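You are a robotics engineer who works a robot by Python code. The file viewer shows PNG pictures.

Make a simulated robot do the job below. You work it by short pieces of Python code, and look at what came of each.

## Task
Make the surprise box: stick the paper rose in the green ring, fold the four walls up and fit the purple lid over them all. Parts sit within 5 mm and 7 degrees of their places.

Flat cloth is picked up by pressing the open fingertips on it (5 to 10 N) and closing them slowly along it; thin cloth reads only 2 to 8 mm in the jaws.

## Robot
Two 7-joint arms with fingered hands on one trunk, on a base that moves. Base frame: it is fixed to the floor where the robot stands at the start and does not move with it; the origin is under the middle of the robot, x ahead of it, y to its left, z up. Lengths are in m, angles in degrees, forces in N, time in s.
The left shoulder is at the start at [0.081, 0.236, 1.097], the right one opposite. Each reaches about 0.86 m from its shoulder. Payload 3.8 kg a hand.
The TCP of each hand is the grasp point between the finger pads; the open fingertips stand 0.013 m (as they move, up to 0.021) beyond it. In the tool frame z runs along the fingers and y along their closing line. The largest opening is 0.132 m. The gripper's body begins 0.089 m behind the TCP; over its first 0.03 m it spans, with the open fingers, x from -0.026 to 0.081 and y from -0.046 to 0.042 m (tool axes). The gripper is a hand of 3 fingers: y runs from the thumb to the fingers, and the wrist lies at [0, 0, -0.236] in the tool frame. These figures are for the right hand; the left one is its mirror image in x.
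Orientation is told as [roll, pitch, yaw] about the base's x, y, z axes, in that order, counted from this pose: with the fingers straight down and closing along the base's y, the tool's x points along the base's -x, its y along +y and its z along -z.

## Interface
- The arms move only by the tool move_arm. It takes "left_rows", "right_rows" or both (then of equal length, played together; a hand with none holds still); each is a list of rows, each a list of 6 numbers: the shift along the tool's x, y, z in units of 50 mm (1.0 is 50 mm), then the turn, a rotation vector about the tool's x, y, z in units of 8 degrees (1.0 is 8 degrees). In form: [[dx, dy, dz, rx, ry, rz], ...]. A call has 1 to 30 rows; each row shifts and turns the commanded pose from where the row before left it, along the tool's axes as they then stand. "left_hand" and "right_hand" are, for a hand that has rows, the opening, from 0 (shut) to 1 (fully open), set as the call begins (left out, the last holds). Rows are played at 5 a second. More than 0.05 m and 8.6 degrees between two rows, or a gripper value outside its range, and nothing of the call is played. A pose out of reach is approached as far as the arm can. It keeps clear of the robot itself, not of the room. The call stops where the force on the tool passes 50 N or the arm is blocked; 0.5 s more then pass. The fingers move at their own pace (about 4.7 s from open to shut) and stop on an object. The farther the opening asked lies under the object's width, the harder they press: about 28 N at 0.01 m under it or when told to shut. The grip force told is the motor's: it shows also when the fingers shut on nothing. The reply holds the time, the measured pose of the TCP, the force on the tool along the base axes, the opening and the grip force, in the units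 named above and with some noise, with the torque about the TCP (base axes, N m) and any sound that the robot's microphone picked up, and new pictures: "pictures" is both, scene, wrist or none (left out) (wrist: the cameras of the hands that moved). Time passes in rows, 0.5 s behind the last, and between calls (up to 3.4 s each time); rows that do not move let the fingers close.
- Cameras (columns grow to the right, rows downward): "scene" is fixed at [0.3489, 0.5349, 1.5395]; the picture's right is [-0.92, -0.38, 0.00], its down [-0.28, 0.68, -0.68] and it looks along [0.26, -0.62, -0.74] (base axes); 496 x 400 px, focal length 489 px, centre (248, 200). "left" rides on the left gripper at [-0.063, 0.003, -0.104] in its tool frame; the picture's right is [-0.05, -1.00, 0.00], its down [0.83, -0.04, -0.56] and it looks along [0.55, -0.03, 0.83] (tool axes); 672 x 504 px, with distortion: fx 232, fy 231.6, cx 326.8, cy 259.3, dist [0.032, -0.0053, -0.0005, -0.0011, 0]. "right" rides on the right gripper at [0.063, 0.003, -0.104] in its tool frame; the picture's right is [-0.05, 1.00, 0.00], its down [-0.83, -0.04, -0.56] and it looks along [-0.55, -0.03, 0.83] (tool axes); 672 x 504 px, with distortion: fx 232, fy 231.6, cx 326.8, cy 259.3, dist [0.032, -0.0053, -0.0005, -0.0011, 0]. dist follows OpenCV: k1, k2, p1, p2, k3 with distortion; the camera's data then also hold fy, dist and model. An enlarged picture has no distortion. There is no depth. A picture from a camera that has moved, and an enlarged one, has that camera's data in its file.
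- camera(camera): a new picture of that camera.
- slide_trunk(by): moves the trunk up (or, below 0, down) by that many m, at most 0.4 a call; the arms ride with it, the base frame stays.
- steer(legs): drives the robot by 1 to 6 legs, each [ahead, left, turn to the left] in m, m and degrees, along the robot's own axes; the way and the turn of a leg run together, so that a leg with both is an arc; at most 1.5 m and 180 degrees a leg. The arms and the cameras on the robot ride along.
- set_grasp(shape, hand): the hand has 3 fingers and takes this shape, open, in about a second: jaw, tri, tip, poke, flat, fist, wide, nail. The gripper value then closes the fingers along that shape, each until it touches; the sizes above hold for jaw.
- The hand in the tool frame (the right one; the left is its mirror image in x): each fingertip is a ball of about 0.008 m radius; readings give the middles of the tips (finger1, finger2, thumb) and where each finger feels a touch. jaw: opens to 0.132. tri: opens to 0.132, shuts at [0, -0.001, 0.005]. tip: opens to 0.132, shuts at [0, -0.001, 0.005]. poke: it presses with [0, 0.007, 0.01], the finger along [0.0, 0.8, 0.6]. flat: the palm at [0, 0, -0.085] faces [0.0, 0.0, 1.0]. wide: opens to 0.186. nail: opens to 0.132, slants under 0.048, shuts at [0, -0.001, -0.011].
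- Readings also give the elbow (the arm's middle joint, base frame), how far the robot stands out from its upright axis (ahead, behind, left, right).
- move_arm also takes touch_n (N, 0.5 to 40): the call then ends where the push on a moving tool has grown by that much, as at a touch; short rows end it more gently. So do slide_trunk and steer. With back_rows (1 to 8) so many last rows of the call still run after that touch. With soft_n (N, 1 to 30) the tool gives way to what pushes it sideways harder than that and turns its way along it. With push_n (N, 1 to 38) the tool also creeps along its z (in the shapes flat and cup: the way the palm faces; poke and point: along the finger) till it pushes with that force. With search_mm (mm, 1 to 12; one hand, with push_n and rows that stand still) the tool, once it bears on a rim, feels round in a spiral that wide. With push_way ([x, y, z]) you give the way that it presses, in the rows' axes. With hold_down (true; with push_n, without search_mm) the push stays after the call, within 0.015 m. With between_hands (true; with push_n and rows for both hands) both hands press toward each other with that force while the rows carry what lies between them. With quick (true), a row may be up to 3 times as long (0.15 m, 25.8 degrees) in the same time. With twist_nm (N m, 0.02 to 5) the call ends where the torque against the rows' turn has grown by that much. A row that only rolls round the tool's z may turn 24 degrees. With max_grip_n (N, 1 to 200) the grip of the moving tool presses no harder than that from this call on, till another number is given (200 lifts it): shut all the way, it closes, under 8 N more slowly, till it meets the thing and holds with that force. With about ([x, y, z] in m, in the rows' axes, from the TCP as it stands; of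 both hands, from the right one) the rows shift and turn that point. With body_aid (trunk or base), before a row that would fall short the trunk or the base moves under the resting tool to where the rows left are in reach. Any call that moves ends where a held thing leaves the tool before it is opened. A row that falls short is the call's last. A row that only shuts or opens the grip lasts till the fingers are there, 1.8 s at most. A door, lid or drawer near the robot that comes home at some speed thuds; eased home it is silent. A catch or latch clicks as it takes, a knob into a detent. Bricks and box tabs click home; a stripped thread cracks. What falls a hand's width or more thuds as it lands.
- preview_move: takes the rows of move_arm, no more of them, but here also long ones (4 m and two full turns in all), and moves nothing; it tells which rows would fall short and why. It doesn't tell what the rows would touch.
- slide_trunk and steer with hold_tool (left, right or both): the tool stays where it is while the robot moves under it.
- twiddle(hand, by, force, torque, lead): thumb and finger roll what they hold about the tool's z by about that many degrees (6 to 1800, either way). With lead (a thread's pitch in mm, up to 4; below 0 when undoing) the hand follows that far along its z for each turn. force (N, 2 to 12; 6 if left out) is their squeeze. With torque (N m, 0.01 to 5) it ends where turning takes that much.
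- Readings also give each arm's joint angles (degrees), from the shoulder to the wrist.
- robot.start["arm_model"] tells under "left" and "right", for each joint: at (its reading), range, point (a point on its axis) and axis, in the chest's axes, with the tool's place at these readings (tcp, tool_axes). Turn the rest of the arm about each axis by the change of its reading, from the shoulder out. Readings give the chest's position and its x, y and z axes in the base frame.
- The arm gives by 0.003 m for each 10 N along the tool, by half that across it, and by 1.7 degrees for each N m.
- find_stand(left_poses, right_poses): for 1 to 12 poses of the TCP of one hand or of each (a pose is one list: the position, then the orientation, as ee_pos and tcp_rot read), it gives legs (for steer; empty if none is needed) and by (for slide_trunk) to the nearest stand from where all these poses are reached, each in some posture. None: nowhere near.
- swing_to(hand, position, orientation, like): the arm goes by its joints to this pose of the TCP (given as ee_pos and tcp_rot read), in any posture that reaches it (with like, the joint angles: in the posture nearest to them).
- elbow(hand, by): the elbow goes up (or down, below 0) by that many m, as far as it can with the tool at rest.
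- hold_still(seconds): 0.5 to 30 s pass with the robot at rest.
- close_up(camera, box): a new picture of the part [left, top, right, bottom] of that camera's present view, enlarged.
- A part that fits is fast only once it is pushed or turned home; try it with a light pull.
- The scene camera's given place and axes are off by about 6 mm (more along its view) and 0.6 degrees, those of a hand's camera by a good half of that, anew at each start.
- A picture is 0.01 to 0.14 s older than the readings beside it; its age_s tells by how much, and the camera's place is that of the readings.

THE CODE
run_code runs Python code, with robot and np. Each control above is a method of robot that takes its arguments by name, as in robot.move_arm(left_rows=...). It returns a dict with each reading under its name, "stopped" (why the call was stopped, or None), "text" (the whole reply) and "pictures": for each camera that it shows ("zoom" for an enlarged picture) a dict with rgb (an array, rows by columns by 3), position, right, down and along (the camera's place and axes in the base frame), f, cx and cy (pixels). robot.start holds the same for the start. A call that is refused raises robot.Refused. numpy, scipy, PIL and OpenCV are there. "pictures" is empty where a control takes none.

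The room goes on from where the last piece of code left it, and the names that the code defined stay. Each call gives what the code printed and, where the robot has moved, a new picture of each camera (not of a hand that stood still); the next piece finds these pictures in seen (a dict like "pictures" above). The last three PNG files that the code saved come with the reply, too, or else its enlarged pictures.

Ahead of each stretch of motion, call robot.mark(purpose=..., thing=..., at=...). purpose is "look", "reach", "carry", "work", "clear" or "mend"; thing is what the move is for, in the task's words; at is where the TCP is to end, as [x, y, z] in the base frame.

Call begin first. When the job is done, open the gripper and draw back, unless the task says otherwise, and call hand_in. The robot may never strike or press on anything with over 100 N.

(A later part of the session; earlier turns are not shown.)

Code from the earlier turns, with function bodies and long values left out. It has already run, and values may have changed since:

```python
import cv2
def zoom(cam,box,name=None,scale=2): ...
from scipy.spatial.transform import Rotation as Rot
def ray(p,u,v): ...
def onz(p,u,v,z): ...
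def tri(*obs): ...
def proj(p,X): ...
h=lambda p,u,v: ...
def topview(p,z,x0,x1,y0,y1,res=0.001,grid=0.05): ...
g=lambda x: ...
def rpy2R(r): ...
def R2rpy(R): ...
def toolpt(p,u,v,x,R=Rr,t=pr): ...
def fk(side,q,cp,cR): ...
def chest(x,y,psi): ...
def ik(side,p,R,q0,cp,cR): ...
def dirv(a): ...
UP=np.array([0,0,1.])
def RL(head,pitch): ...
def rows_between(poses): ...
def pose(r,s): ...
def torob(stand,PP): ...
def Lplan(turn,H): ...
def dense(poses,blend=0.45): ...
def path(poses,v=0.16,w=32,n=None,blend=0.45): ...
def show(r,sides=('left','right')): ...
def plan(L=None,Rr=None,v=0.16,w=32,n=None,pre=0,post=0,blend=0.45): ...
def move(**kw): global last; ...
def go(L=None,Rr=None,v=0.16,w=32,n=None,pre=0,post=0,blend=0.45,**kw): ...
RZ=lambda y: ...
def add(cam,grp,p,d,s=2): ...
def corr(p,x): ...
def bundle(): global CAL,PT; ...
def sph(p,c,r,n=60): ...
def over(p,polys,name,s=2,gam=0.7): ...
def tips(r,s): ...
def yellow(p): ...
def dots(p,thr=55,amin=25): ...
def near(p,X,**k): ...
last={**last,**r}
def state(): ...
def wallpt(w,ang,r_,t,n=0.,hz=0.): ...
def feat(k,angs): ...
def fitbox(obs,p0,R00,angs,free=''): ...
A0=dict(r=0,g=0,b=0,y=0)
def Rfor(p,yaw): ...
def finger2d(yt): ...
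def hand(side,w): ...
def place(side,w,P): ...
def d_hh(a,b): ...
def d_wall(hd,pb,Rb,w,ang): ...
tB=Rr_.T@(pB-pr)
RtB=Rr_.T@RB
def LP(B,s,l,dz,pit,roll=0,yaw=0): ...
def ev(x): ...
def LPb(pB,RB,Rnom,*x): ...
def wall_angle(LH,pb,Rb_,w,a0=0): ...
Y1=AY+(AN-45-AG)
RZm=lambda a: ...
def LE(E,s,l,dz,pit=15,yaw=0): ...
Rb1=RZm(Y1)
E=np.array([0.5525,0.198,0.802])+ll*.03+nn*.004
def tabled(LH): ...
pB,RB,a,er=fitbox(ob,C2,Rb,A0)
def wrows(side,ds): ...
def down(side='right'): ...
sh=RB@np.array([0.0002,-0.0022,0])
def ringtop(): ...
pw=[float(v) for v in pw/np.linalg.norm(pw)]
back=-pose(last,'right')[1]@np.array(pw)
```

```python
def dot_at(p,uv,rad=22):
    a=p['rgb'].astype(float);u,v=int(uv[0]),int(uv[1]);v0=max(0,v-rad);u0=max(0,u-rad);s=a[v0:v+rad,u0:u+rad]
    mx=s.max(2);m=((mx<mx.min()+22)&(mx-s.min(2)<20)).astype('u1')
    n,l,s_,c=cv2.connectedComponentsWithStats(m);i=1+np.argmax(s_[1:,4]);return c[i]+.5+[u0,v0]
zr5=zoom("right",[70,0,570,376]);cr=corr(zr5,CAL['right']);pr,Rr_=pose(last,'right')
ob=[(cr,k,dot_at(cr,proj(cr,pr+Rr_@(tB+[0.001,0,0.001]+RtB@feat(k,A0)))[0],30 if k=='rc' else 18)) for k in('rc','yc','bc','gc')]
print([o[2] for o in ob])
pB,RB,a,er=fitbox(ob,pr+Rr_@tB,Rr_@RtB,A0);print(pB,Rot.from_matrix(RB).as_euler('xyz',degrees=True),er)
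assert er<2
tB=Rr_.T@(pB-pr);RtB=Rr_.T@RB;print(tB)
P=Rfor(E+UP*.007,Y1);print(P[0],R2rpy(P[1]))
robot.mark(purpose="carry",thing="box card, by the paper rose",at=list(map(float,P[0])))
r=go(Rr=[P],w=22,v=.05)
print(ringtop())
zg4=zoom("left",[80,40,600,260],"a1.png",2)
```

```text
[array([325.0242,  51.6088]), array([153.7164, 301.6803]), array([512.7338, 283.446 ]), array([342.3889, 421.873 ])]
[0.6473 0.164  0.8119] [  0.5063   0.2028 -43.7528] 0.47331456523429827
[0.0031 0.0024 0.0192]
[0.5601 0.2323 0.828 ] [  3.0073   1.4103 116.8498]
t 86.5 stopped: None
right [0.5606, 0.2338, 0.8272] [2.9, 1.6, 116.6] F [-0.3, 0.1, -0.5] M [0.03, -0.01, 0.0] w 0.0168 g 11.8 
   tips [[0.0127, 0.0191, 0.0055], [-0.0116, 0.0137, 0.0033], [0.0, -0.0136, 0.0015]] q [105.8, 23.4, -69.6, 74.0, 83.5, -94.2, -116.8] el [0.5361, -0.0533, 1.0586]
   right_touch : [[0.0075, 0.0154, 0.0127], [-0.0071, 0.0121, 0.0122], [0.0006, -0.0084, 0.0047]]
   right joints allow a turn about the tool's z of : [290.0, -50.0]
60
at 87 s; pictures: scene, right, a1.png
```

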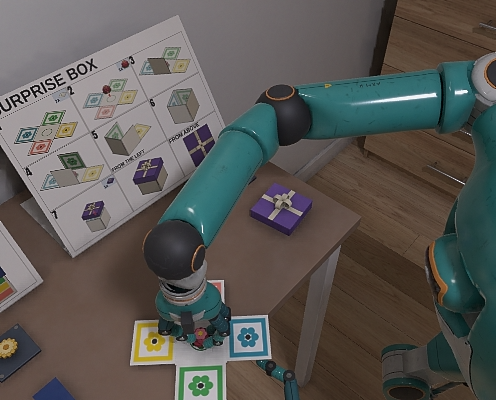

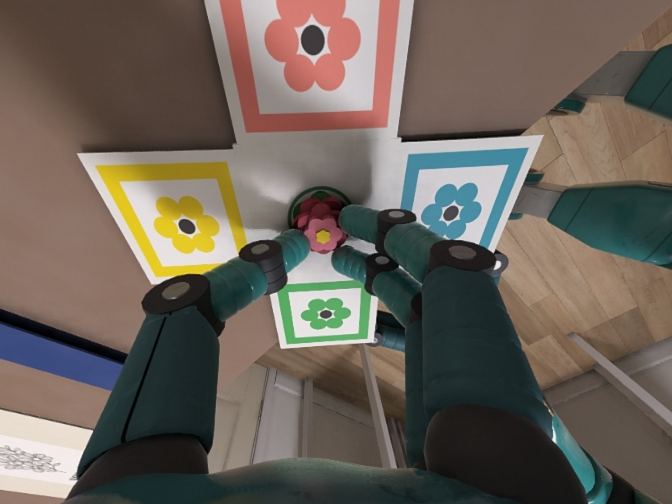

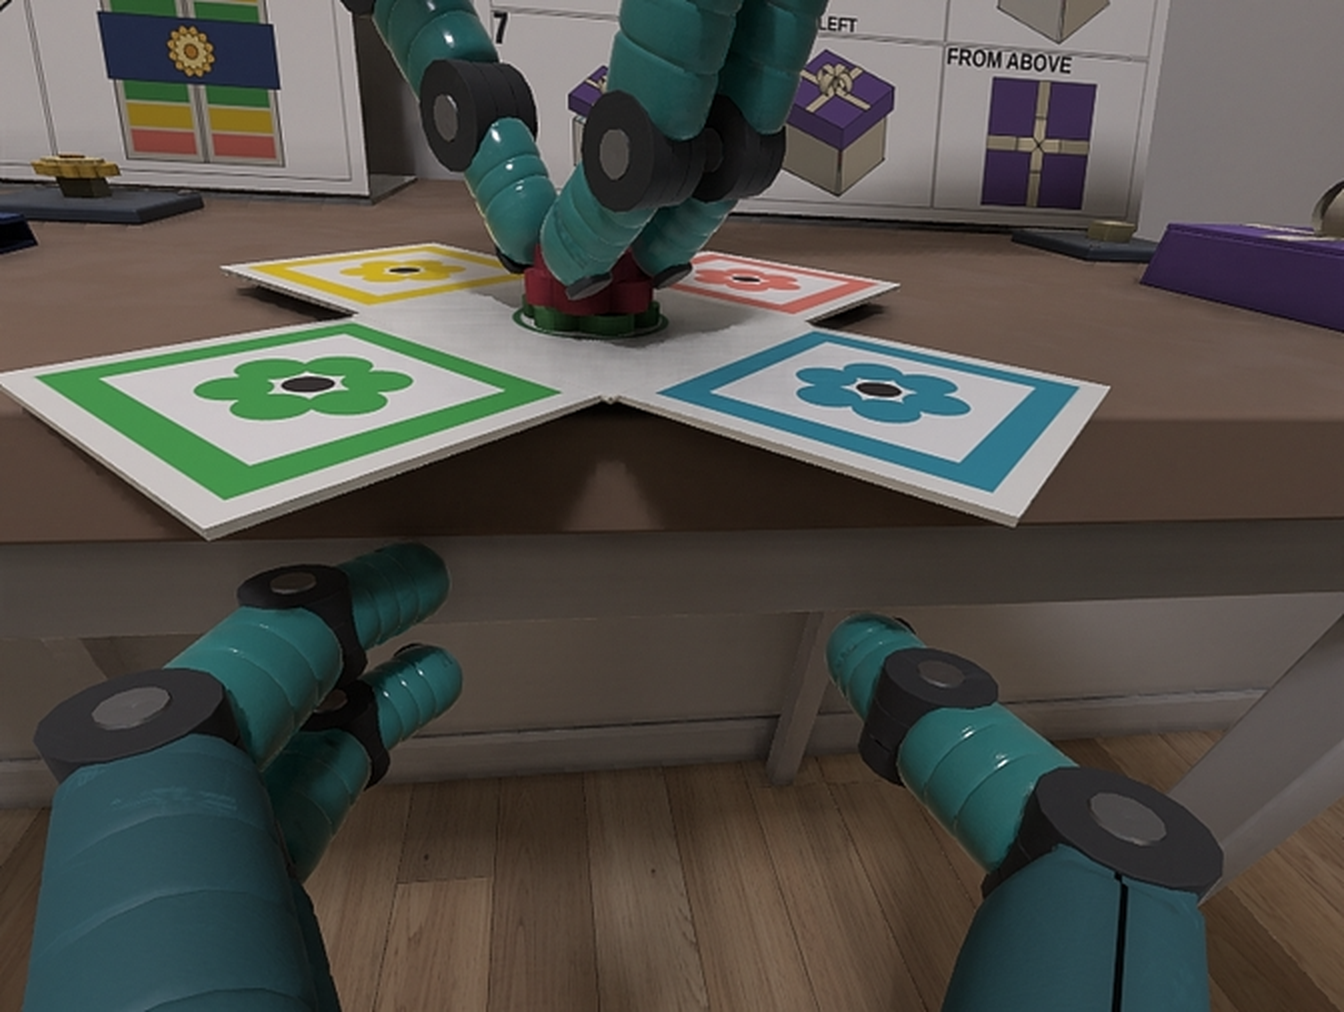

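```python
robot.mark(purpose="carry",thing="box card, by the paper rose",at=[0.5606,0.2338,0.822])
r=move(right_rows=wrows('right',[-UP*z/1000 for z in [1,1,.7]+[.5]*9])+[[0.]*6]*3)
print(ringtop())
```

```text
t 89.6 stopped: None
right [0.5603, 0.2342, 0.8234] [3.0, 1.6, 116.4] F [-0.3, -0.8, 6.4] M [-0.07, 0.09, 0.0] w 0.0168 g 12.0 
   tips [[0.0127, 0.0191, 0.0055], [-0.0116, 0.0137, 0.0033], [0.0, -0.0136, 0.0015]] q [105.3, 23.1, -69.7, 73.6, 83.2, -93.8, -117.1] el [0.5356, -0.0533, 1.0594]
   left_mean force : [0.08, 0.49, 0.16]
   right_mean force : [-0.12, -0.68, 6.44]
   right_touch : [[0.007, 0.0166, 0.0122], [-0.0066, 0.0126, 0.013], [0.0018, -0.0086, 0.0055]]
   right joints allow a turn about the tool's z of : [290.0, -50.0]
62
at 90 s; pictures: scene, right, 192_zoom.png
```

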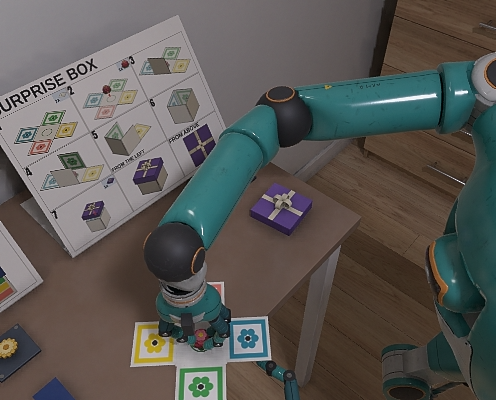

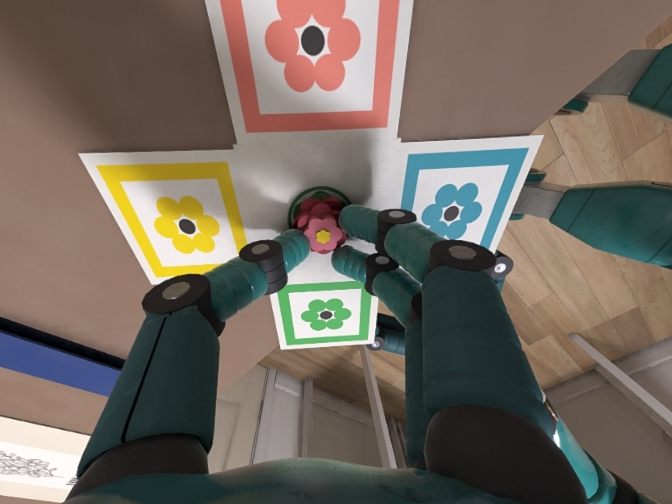

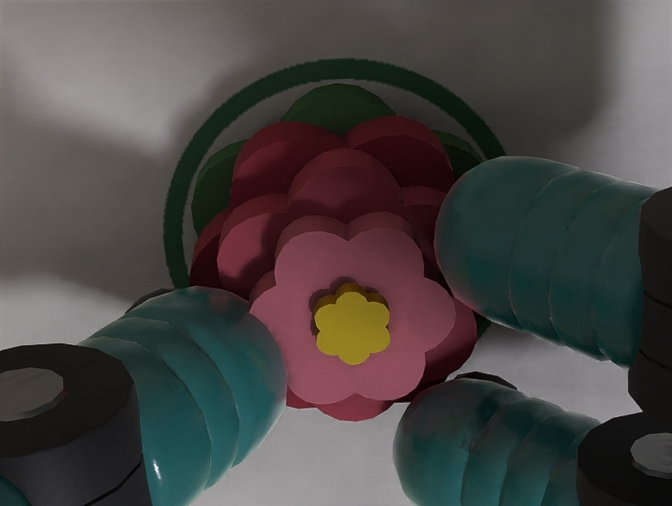

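```python
pr,Rr_=pose(last,'right');Ea=pr+Rr_@tB;print(Ea);Ea[2]=.802
ST=[LE(Ea,.080,-.002,-.038,8,-8),LE(Ea,.078,-.002,.014,8,-8),LE(Ea,.041,-.003,.034,8,-3)]
robot.mark(purpose="work",thing="green and blue walls",at=list(map(float,ST[2][0])))
r=go(L=[ST[1],LE(Ea,.066,-.002,.022,8,-6.5)],v=.025,touch_n=4)
zg4=zoom("left",[80,60,600,360],"a1.png",2)
zr5=zoom("right",[70,0,570,376],"a2.png",1)
print(last['right_wrist_force'])
```

```text
[0.5588 0.2295 0.8044]
t 93.3 stopped: None
left [0.496, 0.2482, 0.8246] [-0.3, -82.2, -25.7] F [-1.0, 1.3, -1.1] M [0.0, -0.02, 0.02] w 0.0767 g 0.2 
   tips [[-0.012, 0.0465, 0.0045], [0.0119, 0.0449, 0.0052], [0.0006, -0.0471, 0.0043]] q [13.9, 38.4, -19.4, 129.2, -142.8, 19.6, -96.8] el [0.0074, 0.4592, 0.822]
   left_touch : [[-0.0155, 0.0427, 0.0098], None, [-0.007, -0.0428, 0.0073]]
   right_touch : [[0.007, 0.0165, 0.0135], [-0.0071, 0.0119, 0.0133], [0.0026, -0.008, 0.0065]]
   left joints allow a turn about the tool's z of : [100.0, -160.0]
[1.1, -0.7, 5.6]
at 93 s; pictures: scene, left, a1.png, a2.png
```

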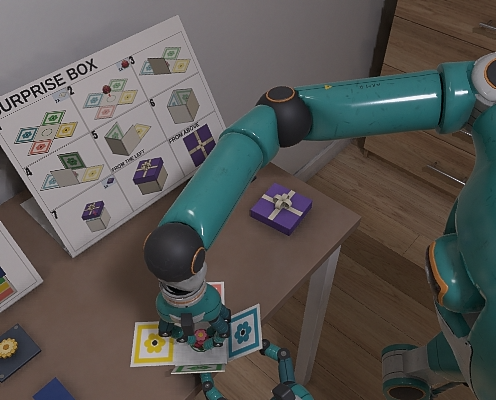

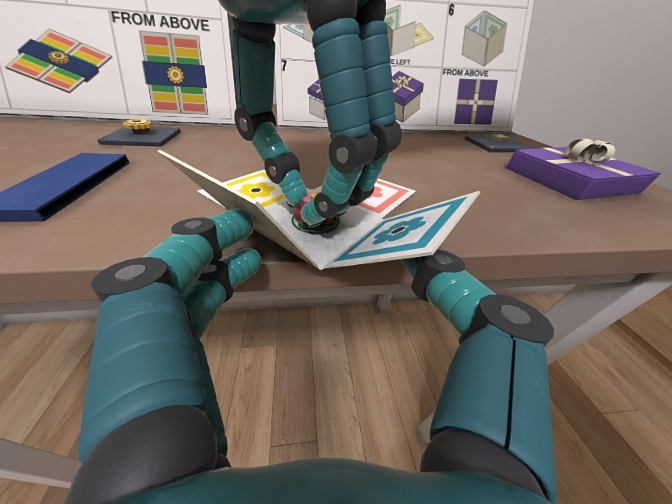

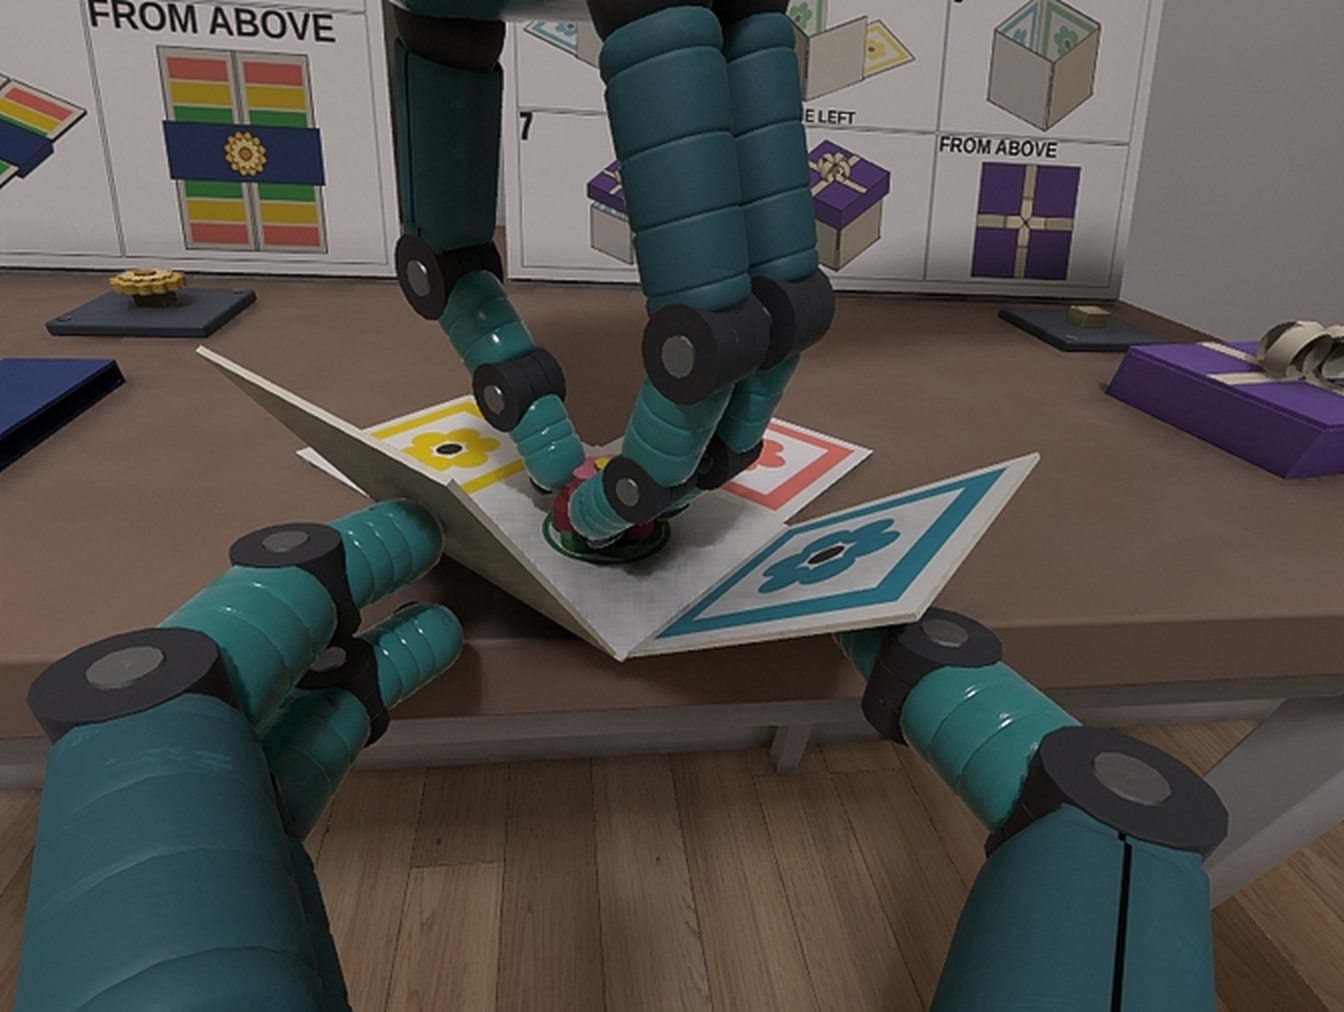

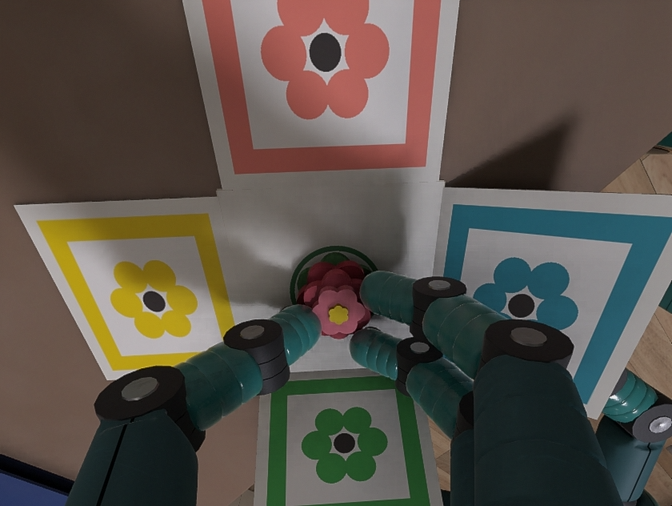

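```python
cr=corr(zr5,CAL['right']);cl=corr(zg4,CAL['left'])
ob=[(cr,k,v) for k,v in dict(rc=(325,52),yc=(154,301.5),bc=(521,306),gc=(344,443.5),y2=(14,205)).items()]+[(cl,k,np.array(v)/2) for k,v in dict(g2=(203,346),g1=(455,479),b1=(1034,453),b2=(912,613)).items()]
pB,RB,ang,er=fitbox(ob,Ea,Rb1,dict(r=0,y=0,g=55,b=35),'gb');print(pB,Rot.from_matrix(RB).as_euler('xyz',degrees=True),ang,er)
LH=place('left',.0765,pose(last,'left'));RH=place('right',.017,pose(last,'right'))
print([wall_angle(LH,pB,RB,w,ang[w]-12) for w in 'gb'])
for x in [(.041,-.003),(.036,-.006),(.034,-.008),(.032,-.008)]:
    LH=place('left',.0765,LE(Ea,*x,.036,8,-3));aa={w:[a for a in np.arange(120,0,-1.) if d_wall(LH,pB,RB,w,a)[0]<0][0] for w in 'gb'}
    print(x,aa,[d_wall(RH,pB,RB,w,aa[w]) for w in 'gb'],d_hh(LH,RH))
```

```text
[0.5609 0.2287 0.8018] [-0.2388 -0.2179 25.5387] {'r': 0, 'y': 0, 'g': np.float64(59.23997942960073), 'b': np.float64(38.8217344890203)} 4.222700580876086
[np.float64(61.23997942960073), np.float64(38.8217344890203)]
(0.041, -0.003) {'g': np.float64(83.0), 'b': np.float64(68.0)} [(np.float64(17.3), 'f2'), (np.float64(11.2), 'f0')] (17, 'th2', 'f1')
(0.036, -0.006) {'g': np.float64(90.0), 'b': np.float64(70.0)} [(np.float64(11.5), 'f0'), (np.float64(9.0), 'f0')] (16, 'th2', 'f1')
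(0.034, -0.008) {'g': np.float64(93.0), 'b': np.float64(70.0)} [(np.float64(7.9), 'f0'), (np.float64(9.0), 'f0')] (16, 'th2', 'f1')
(0.032, -0.008) {'g': np.float64(95.0), 'b': np.float64(72.0)} [(np.float64(5.5), 'f0'), (np.float64(6.8), 'f0')] (16, 'th2', 'f1')
at 93 s; pictures: none, as the robot has not moved
```

```python
PE=LE(Ea,.031,-.006,.036,8,-3)
robot.mark(purpose="work",thing="green and blue walls",at=list(map(float,PE[0])))
r=go(L=[PE],v=.025,touch_n=4,post=4)
za=zoom("left",[80,60,600,360],"a1.png",1);zra=zoom("right",[70,0,620,500],"a2.png",1);sta=dict(last)
robot.mark(purpose="clear",thing="green and blue walls",at=list(map(float,ST[0][0])))
r=go(L=[LE(Ea,.085,-.002,.022,8,-8),ST[0]],v=.06)
zb=zoom("left",[80,0,600,260],"a3.png",2)
```

```text
t 96.3 stopped: None
left [0.5281, 0.2351, 0.8376] [-1.3, -82.1, -21.2] F [-0.7, 0.7, 0.3] M [0.02, -0.02, 0.02] w 0.0762 g 0.0 
   tips [[-0.0125, 0.0456, 0.0065], [0.0119, 0.0449, 0.0052], [0.0006, -0.0471, 0.0043]] q [17.2, 25.6, -16.6, 128.9, -148.4, 30.2, -98.8] el [0.0354, 0.4007, 0.7841]
   left_mean force : [-0.87, 0.6, -0.28]
   left_touch : [[-0.0122, 0.0411, 0.0111], None, [-0.0035, -0.0412, 0.0104]]
   right_mean force : [0.78, -0.42, 6.16]
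   right_touch : [[0.0075, 0.0166, 0.0129], [-0.0068, 0.0123, 0.0125], [0.0025, -0.008, 0.0066]]
   left joints allow a turn about the tool's z of : [90.0, -90.0]
t 99.1 stopped: None
left [0.4822, 0.2537, 0.7642] [-0.3, -81.9, -26.8] F [-0.7, 1.3, -0.6] M [-0.04, -0.03, 0.02] w 0.0766 g 0.1 
   tips [[-0.0125, 0.0456, 0.0065], [0.0119, 0.0449, 0.0052], [0.0006, -0.0471, 0.0043]] q [13.1, 43.2, -26.6, 120.6, -135.5, 5.7, -105.1] el [0.0009, 0.4763, 0.8358]
   right_touch : [[0.0073, 0.0168, 0.0127], [-0.0063, 0.0123, 0.0123], [0.0019, -0.0083, 0.0056]]
   left joints allow a turn about the tool's z of : [90.0, -260.0]
at 99 s; pictures: scene, left, a1.png, a2.png, a3.png
```

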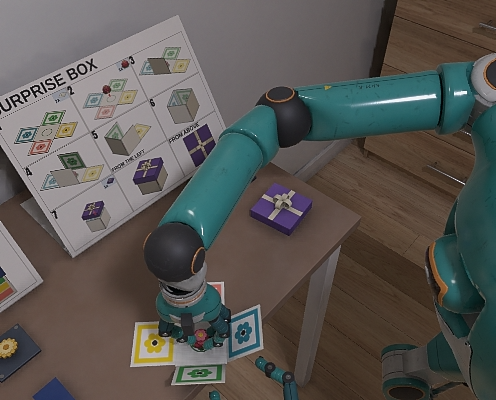

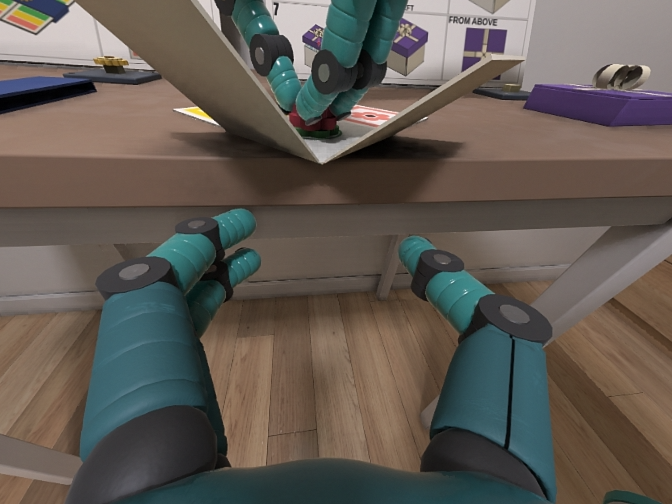

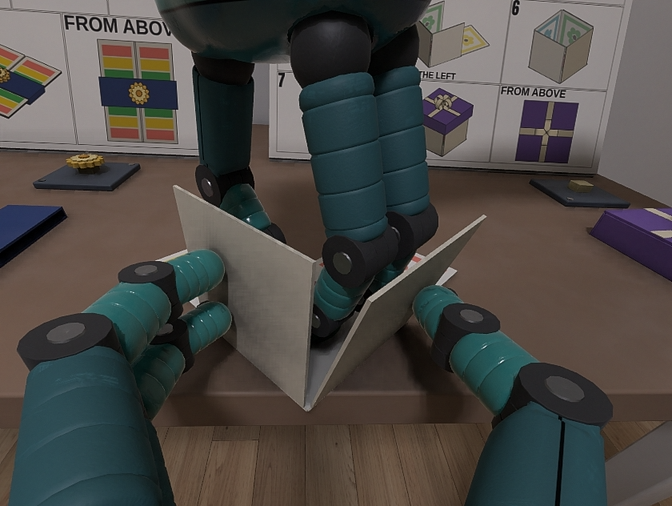

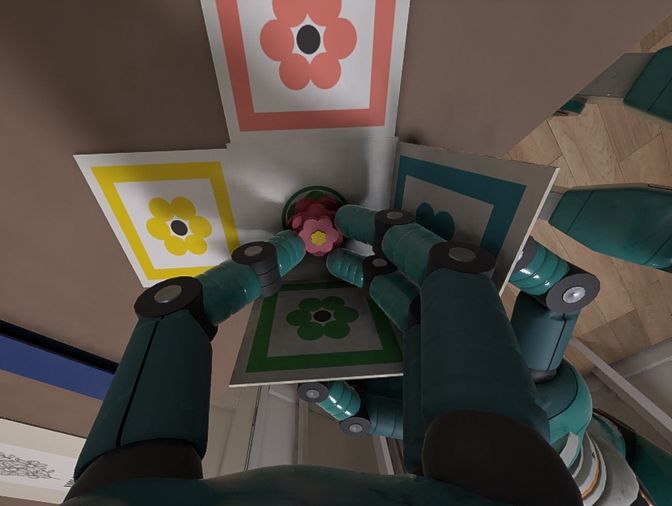

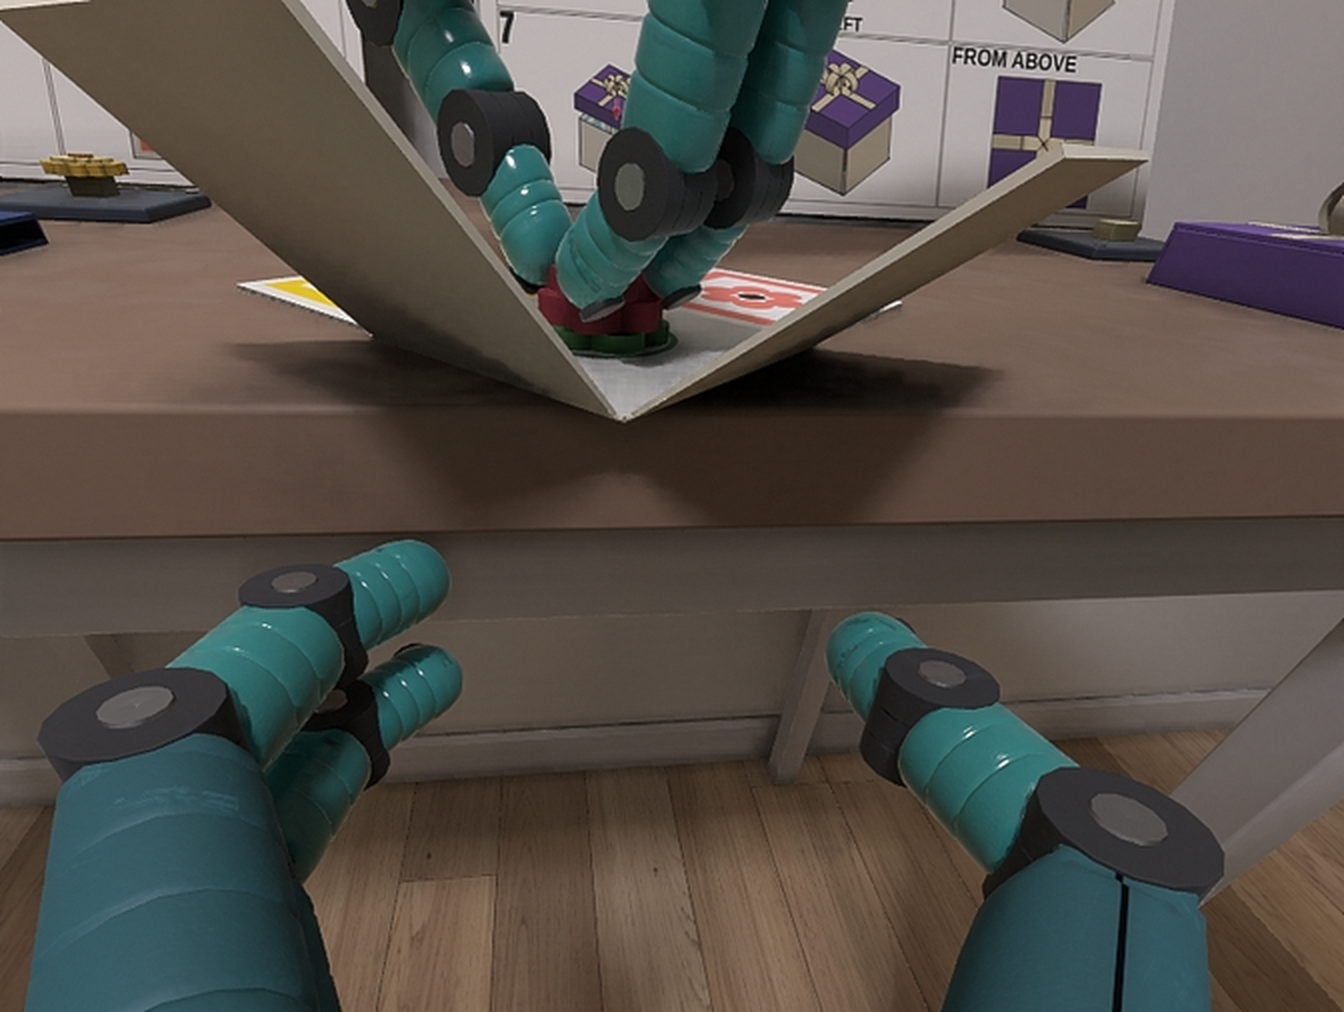

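```python
zrb=zoom("right",[70,0,620,500])
def outline(w,a,hz=0.,n=0.): return np.array([wallpt(w,a,r_,t,n,hz) for r_,t in((0,.038),(.07,.038),(.07,-.038),(0,-.038))])
def drawbox(c,pb,Rb_,angs,name,s=2,hz=0.):
    over(c,[(proj(c,pb+outline(w,a,hz)@Rb_.T),(255,0,255)) for w,a in angs.items()],name,s)
drawbox(corr(zra,CAL['right']),pB,RB,dict(r=0,y=0,g=93,b=73),'a1.png')
drawbox(corr(zrb,CAL['right']),pB,RB,dict(r=0,y=0,g=52,b=33),'a2.png')
```

```text
at 99 s; pictures: a1.png, a2.png
```

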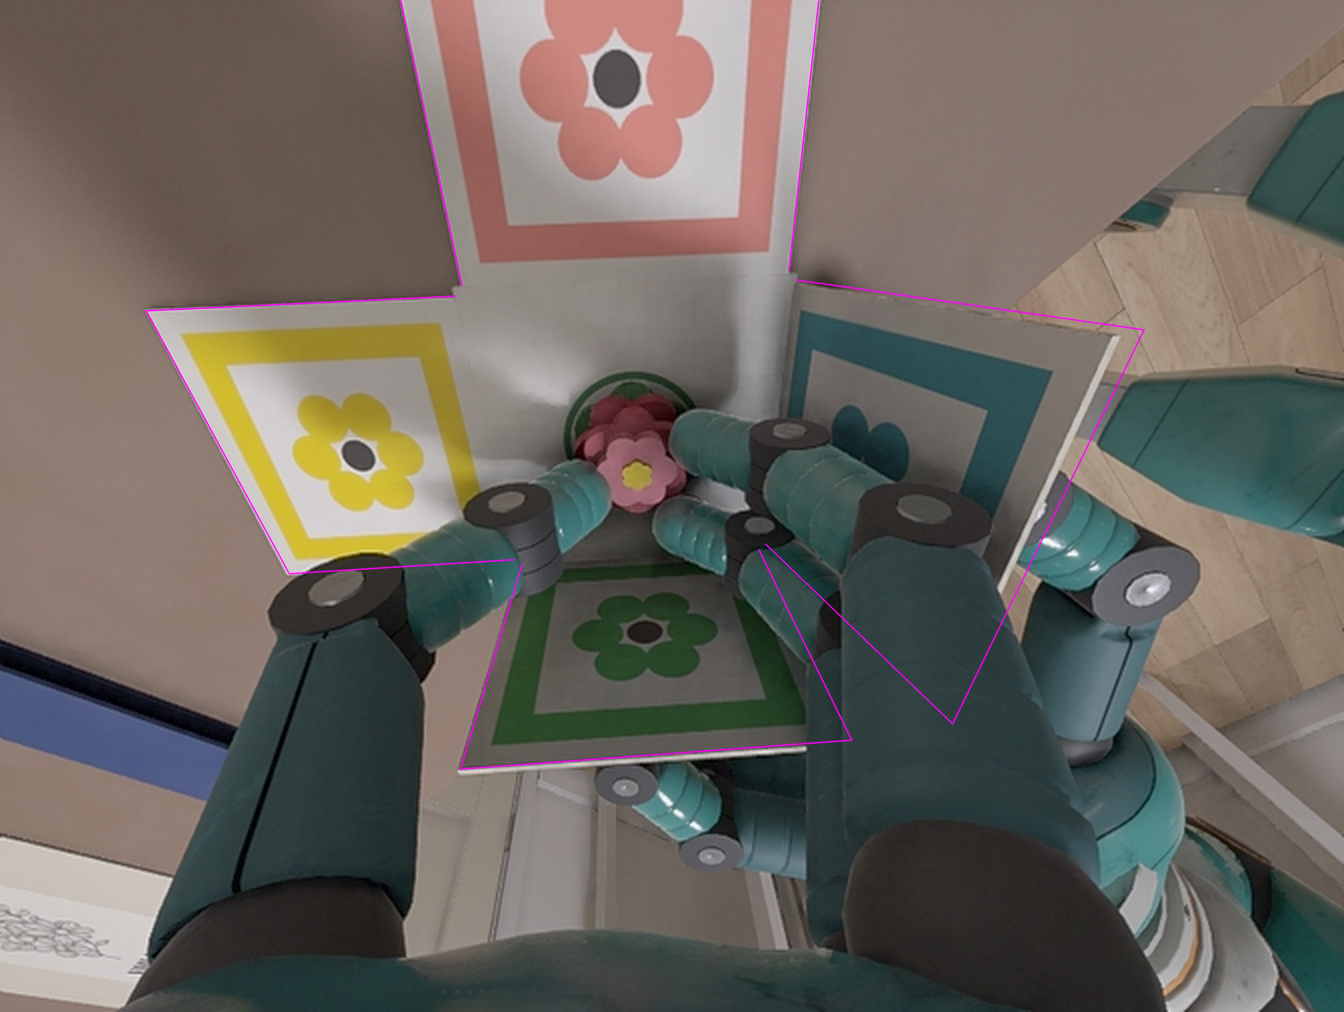

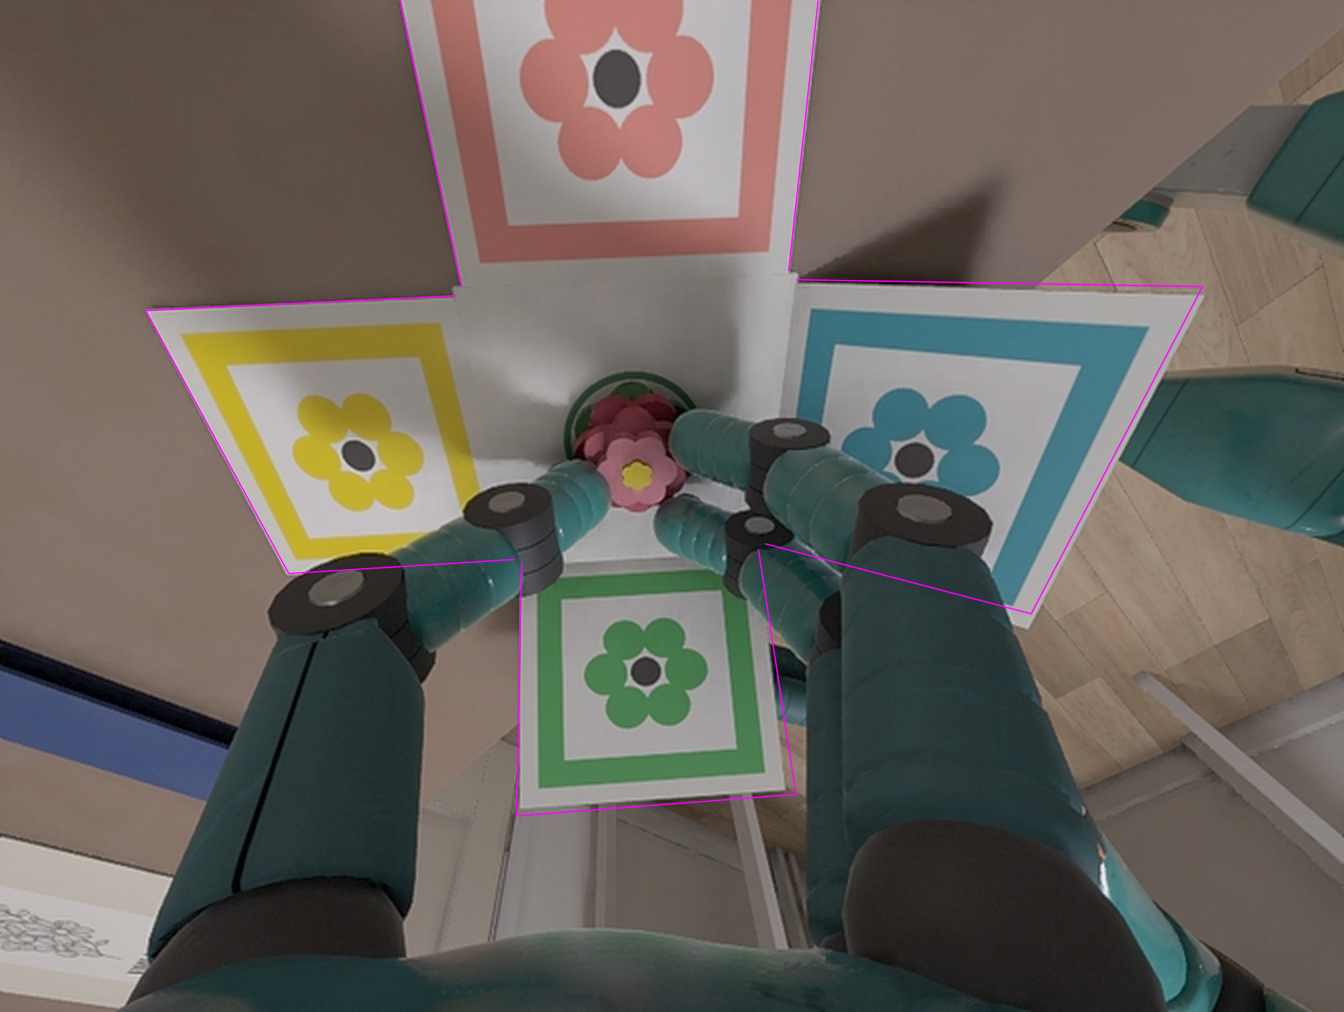

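```python
HZ=0.
def feat(k,angs):
    w=k[0];a=angs[w]
    return {'c':wallpt(w,a,.035,0,0,HZ),'1':wallpt(w,a,.07,.038,0,HZ),'2':wallpt(w,a,.07,-.038,0,HZ),
            '3':wallpt(w,a,.07,.038,-.0015,HZ),'4':wallpt(w,a,.07,-.038,-.0015,HZ),'5':wallpt(w,a,0,.038,-.0015,HZ),'6':wallpt(w,a,0,-.038,-.0015,HZ)}[k[1]]
ca=corr(zra,CAL['right']);cb=corr(zrb,CAL['right'])
O=lambda c,d,s=2:[(c,k,np.array(v)/s) for k,v in d.items()]
oa=O(ca,dict(rc=(617,78),yc=(358,456),y2=(147,311),y1=(288,573),gc=(645,631),g2=(460,768),b1=(1112,335)))
obb=O(cb,dict(rc=(617,78),yc=(358,456),y2=(147,311),y1=(288,573),gc=(646,671),g2=(520,807),g1=(786,788),b1=(1204,294),b2=(1027,627),bc=(914,459)))
for HZ in (0,-.00075,-.0015):
    for o,a0 in ((oa,dict(r=0,y=0,g=93,b=73)),(obb,dict(r=0,y=0,g=52,b=33))):
        p_,R_,a,er=fitbox(o,pB,RB,a0,'gb');print(HZ,p_,Rot.from_matrix(R_).as_euler('xyz',degrees=True),round(a['g'],1),round(a['b'],1),round(er,2))
HZ=-.00075
cl=corr(zb,CAL['left'])
p_,R_,a,er=fitbox(obb+O(cl,dict(b3=(1148,160),b4=(1063,153),y1=(237,286),r2=(901,304))),pB,RB,dict(r=0,y=0,g=52,b=33),'gb');print(p_,a,er)
```

```text
0 [0.5612 0.229  0.8014] [-0.1949 -0.2709 25.4178] 92.9 76.6 1.49
0 [0.5611 0.2292 0.8013] [-0.2272 -0.2206 25.3524] 46.4 37.1 1.5
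-0.00075 [0.5611 0.2291 0.8018] [-0.1658 -0.0424 25.3959] 91.7 75.7 1.23
-0.00075 [0.561  0.2292 0.8018] [-0.1594 -0.0358 25.3513] 46.1 36.4 1.23
-0.0015 [0.5611 0.2291 0.8023] [-0.1364  0.1864 25.374 ] 90.5 74.7 1.21
-0.0015 [0.561  0.2292 0.8023] [-0.0886  0.1462 25.3498] 45.7 35.7 1.27
[0.5607 0.229  0.8026] {'r': 0, 'y': 0, 'g': np.float64(43.43117493050147), 'b': np.float64(35.23214972752142)} 7.309196677847117
at 99 s; pictures: none, as the robot has not moved
```

```python
robot.mark(purpose="carry",thing="box card, by the paper rose",at=[0.5603,0.2342,0.830])
r=move(right_rows=wrows('right',[UP*z/1000 for z in [.7,.7,.5]+[.3]*23+[.5]*4]))
print(ringtop())
zb=zoom("left",[80,0,600,260],"a3.png",2)
```

```text
t 105.2 stopped: None
right [0.5602, 0.2341, 0.8311] [2.9, 1.6, 116.4] F [0.4, 0.2, -0.8] M [0.0, -0.01, 0.02] w 0.0164 g 11.9 
   tips [[0.0127, 0.0191, 0.0055], [-0.0123, 0.0144, 0.0048], [0.0, -0.0136, 0.0015]] q [106.1, 23.5, -69.1, 74.1, 83.6, -94.7, -116.7] el [0.5367, -0.0532, 1.0625]
   right_touch : [[0.0072, 0.0173, 0.0131], [-0.0071, 0.0118, 0.0131], [0.0015, -0.0065, 0.0057]]
   right joints allow a turn about the tool's z of : [290.0, -50.0]
40
at 105 s; pictures: scene, right, a3.png
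```

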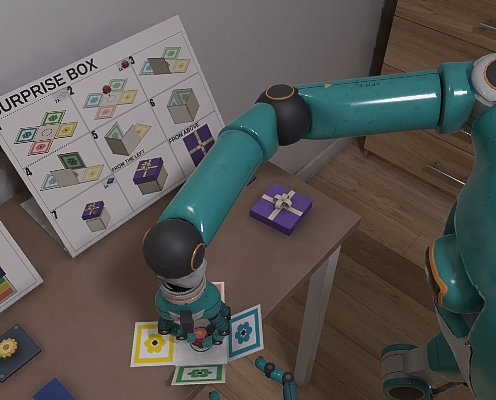

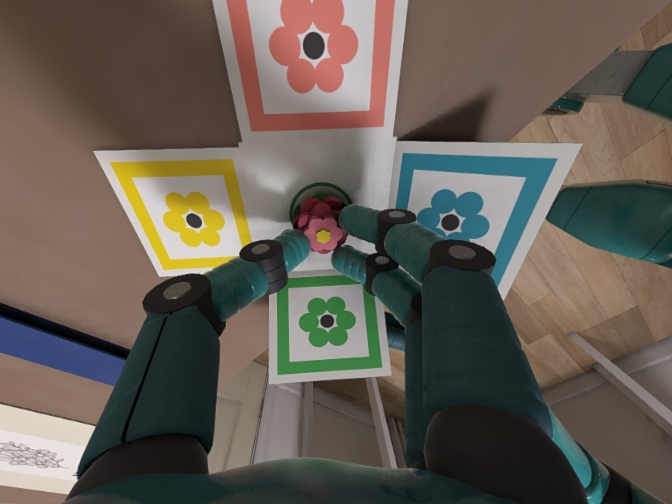

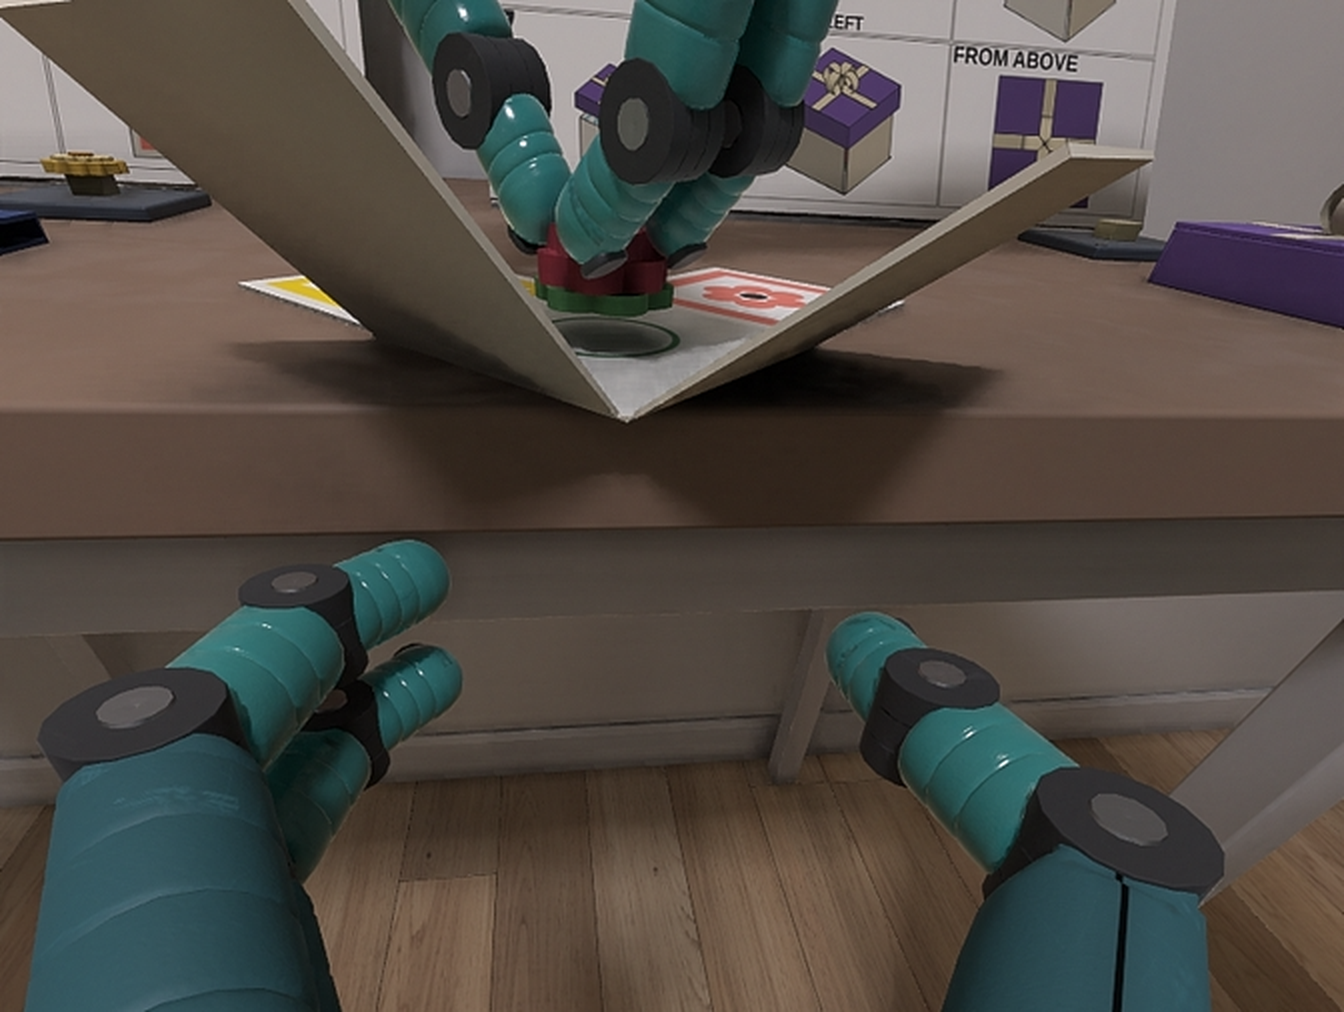

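```python
def fit_right(pg,Rg,angs,keys,free=''):
    z=zoom("right",[70,0,570,376]);c=corr(z,CAL['right'])
    ob=[(c,k,dot_at(c,proj(c,pg+Rg@feat(k,angs))[0],30 if k=='rc' else 20)) for k in keys]
    return ob,c
pB=np.array([0.561,0.2292,0.802]);RB=RZm(25.4);ang=dict(r=0,y=0,g=46,b=36.4)
ob,c=fit_right(pB,RB,ang,['rc','yc','gc','bc'])
off=np.mean([onz(c,*uv,(pB+RB@feat(k,ang))[2])-(pB+RB@feat(k,ang)) for c,k,uv in ob],0);print(off);pB=pB+off
pr,Rr_=pose(last,'right');sh=pB-(pr+Rr_@tB);sh[2]=0;print('shift',sh)
assert np.linalg.norm(sh)<.005
def stick(sh,prof):
    move(right_rows=wrows('right',[UP*z/1000+(sh/3 if i<3 else 0) for i,z in enumerate(prof)]))
    pw=pose(last,'right')[1].T@np.array([-0.03,-0.13,-1]);pw=[float(v) for v in pw/np.linalg.norm(pw)]
    move(right_rows=[[0.]*6]*16,push_n=20,push_way=pw)
    back=-pose(last,'right')[1]@np.array(pw)
    move(right_rows=wrows('right',[back*z/1000 for z in(3,3,2,1)])+[[0.]*6]*24)
    print(ringtop())
robot.mark(purpose="mend",thing="paper rose",at=[0.5603,0.2342,0.822])
stick(sh*.5,(4,3,-4,-5,-4,-3,-1.5))
```

```text
[-0.0006 -0.0008  0.    ]
shift [ 0.0016 -0.001   0.    ]
t 106.7 stopped: None
right [0.5629, 0.2345, 0.8231] [2.9, 1.6, 116.4] F [0.0, -0.2, 5.2] M [-0.04, 0.04, -0.04] w 0.0164 g 11.9 
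   tips [[0.0127, 0.0191, 0.0055], [-0.0123, 0.0144, 0.0048], [0.0, -0.0136, 0.0015]] q [105.4, 23.1, -69.3, 73.6, 82.9, -94.2, -117.1] el [0.5367, -0.0526, 1.0545]
   right_touch : [[0.0082, 0.0172, 0.0131], [-0.0068, 0.0119, 0.0131], [0.0015, -0.0077, 0.0058]]
   right joints allow a turn about the tool's z of : [290.0, -50.0]
t 110.1 stopped: None
right [0.5621, 0.2334, 0.8233] [2.6, 1.5, 116.4] F [0.8, 0.3, 19.4] M [-0.08, 0.01, 0.03] w 0.0172 g 11.6 
   tips [[0.0127, 0.0191, 0.0055], [-0.0125, 0.0143, 0.0043], [0.0, -0.0136, 0.0015]] q [105.2, 23.2, -69.2, 73.7, 82.6, -94.0, -117.1] el [0.537, -0.0548, 1.0576]
   left_mean force : [0.11, -0.03, 0.19]
   right_mean force : [0.82, -0.09, 18.83]
   right_touch : [[0.0081, 0.0174, 0.0132], [-0.0078, 0.0114, 0.0132], [0.0013, -0.0097, 0.0077]]
   right joints allow a turn about the tool's z of : [300.0, -50.0]
t 115.8 stopped: None
right [0.5624, 0.2335, 0.8236] [2.9, 1.6, 116.4] F [0.0, 0.1, 4.2] M [-0.04, 0.01, 0.03] w 0.0173 g 11.7 
   tips [[0.0127, 0.0191, 0.0055], [-0.0116, 0.014, 0.0047], [0.0, -0.0136, 0.0015]] q [105.2, 23.1, -69.1, 73.5, 82.7, -94.3, -117.1] el [0.5352, -0.0528, 1.0534]
   left_mean force : [0.03, -0.07, -0.02]
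   right_mean force : [0.07, -0.3, 4.12]
   right_touch : [[0.0085, 0.0167, 0.0134], [-0.0074, 0.0125, 0.0132], [0.001, -0.0077, 0.0063]]
   right joints allow a turn about the tool's z of : [290.0, -50.0]
64
at 116 s; pictures: scene, right, 212_zoom.png, 216_zoom.png
```

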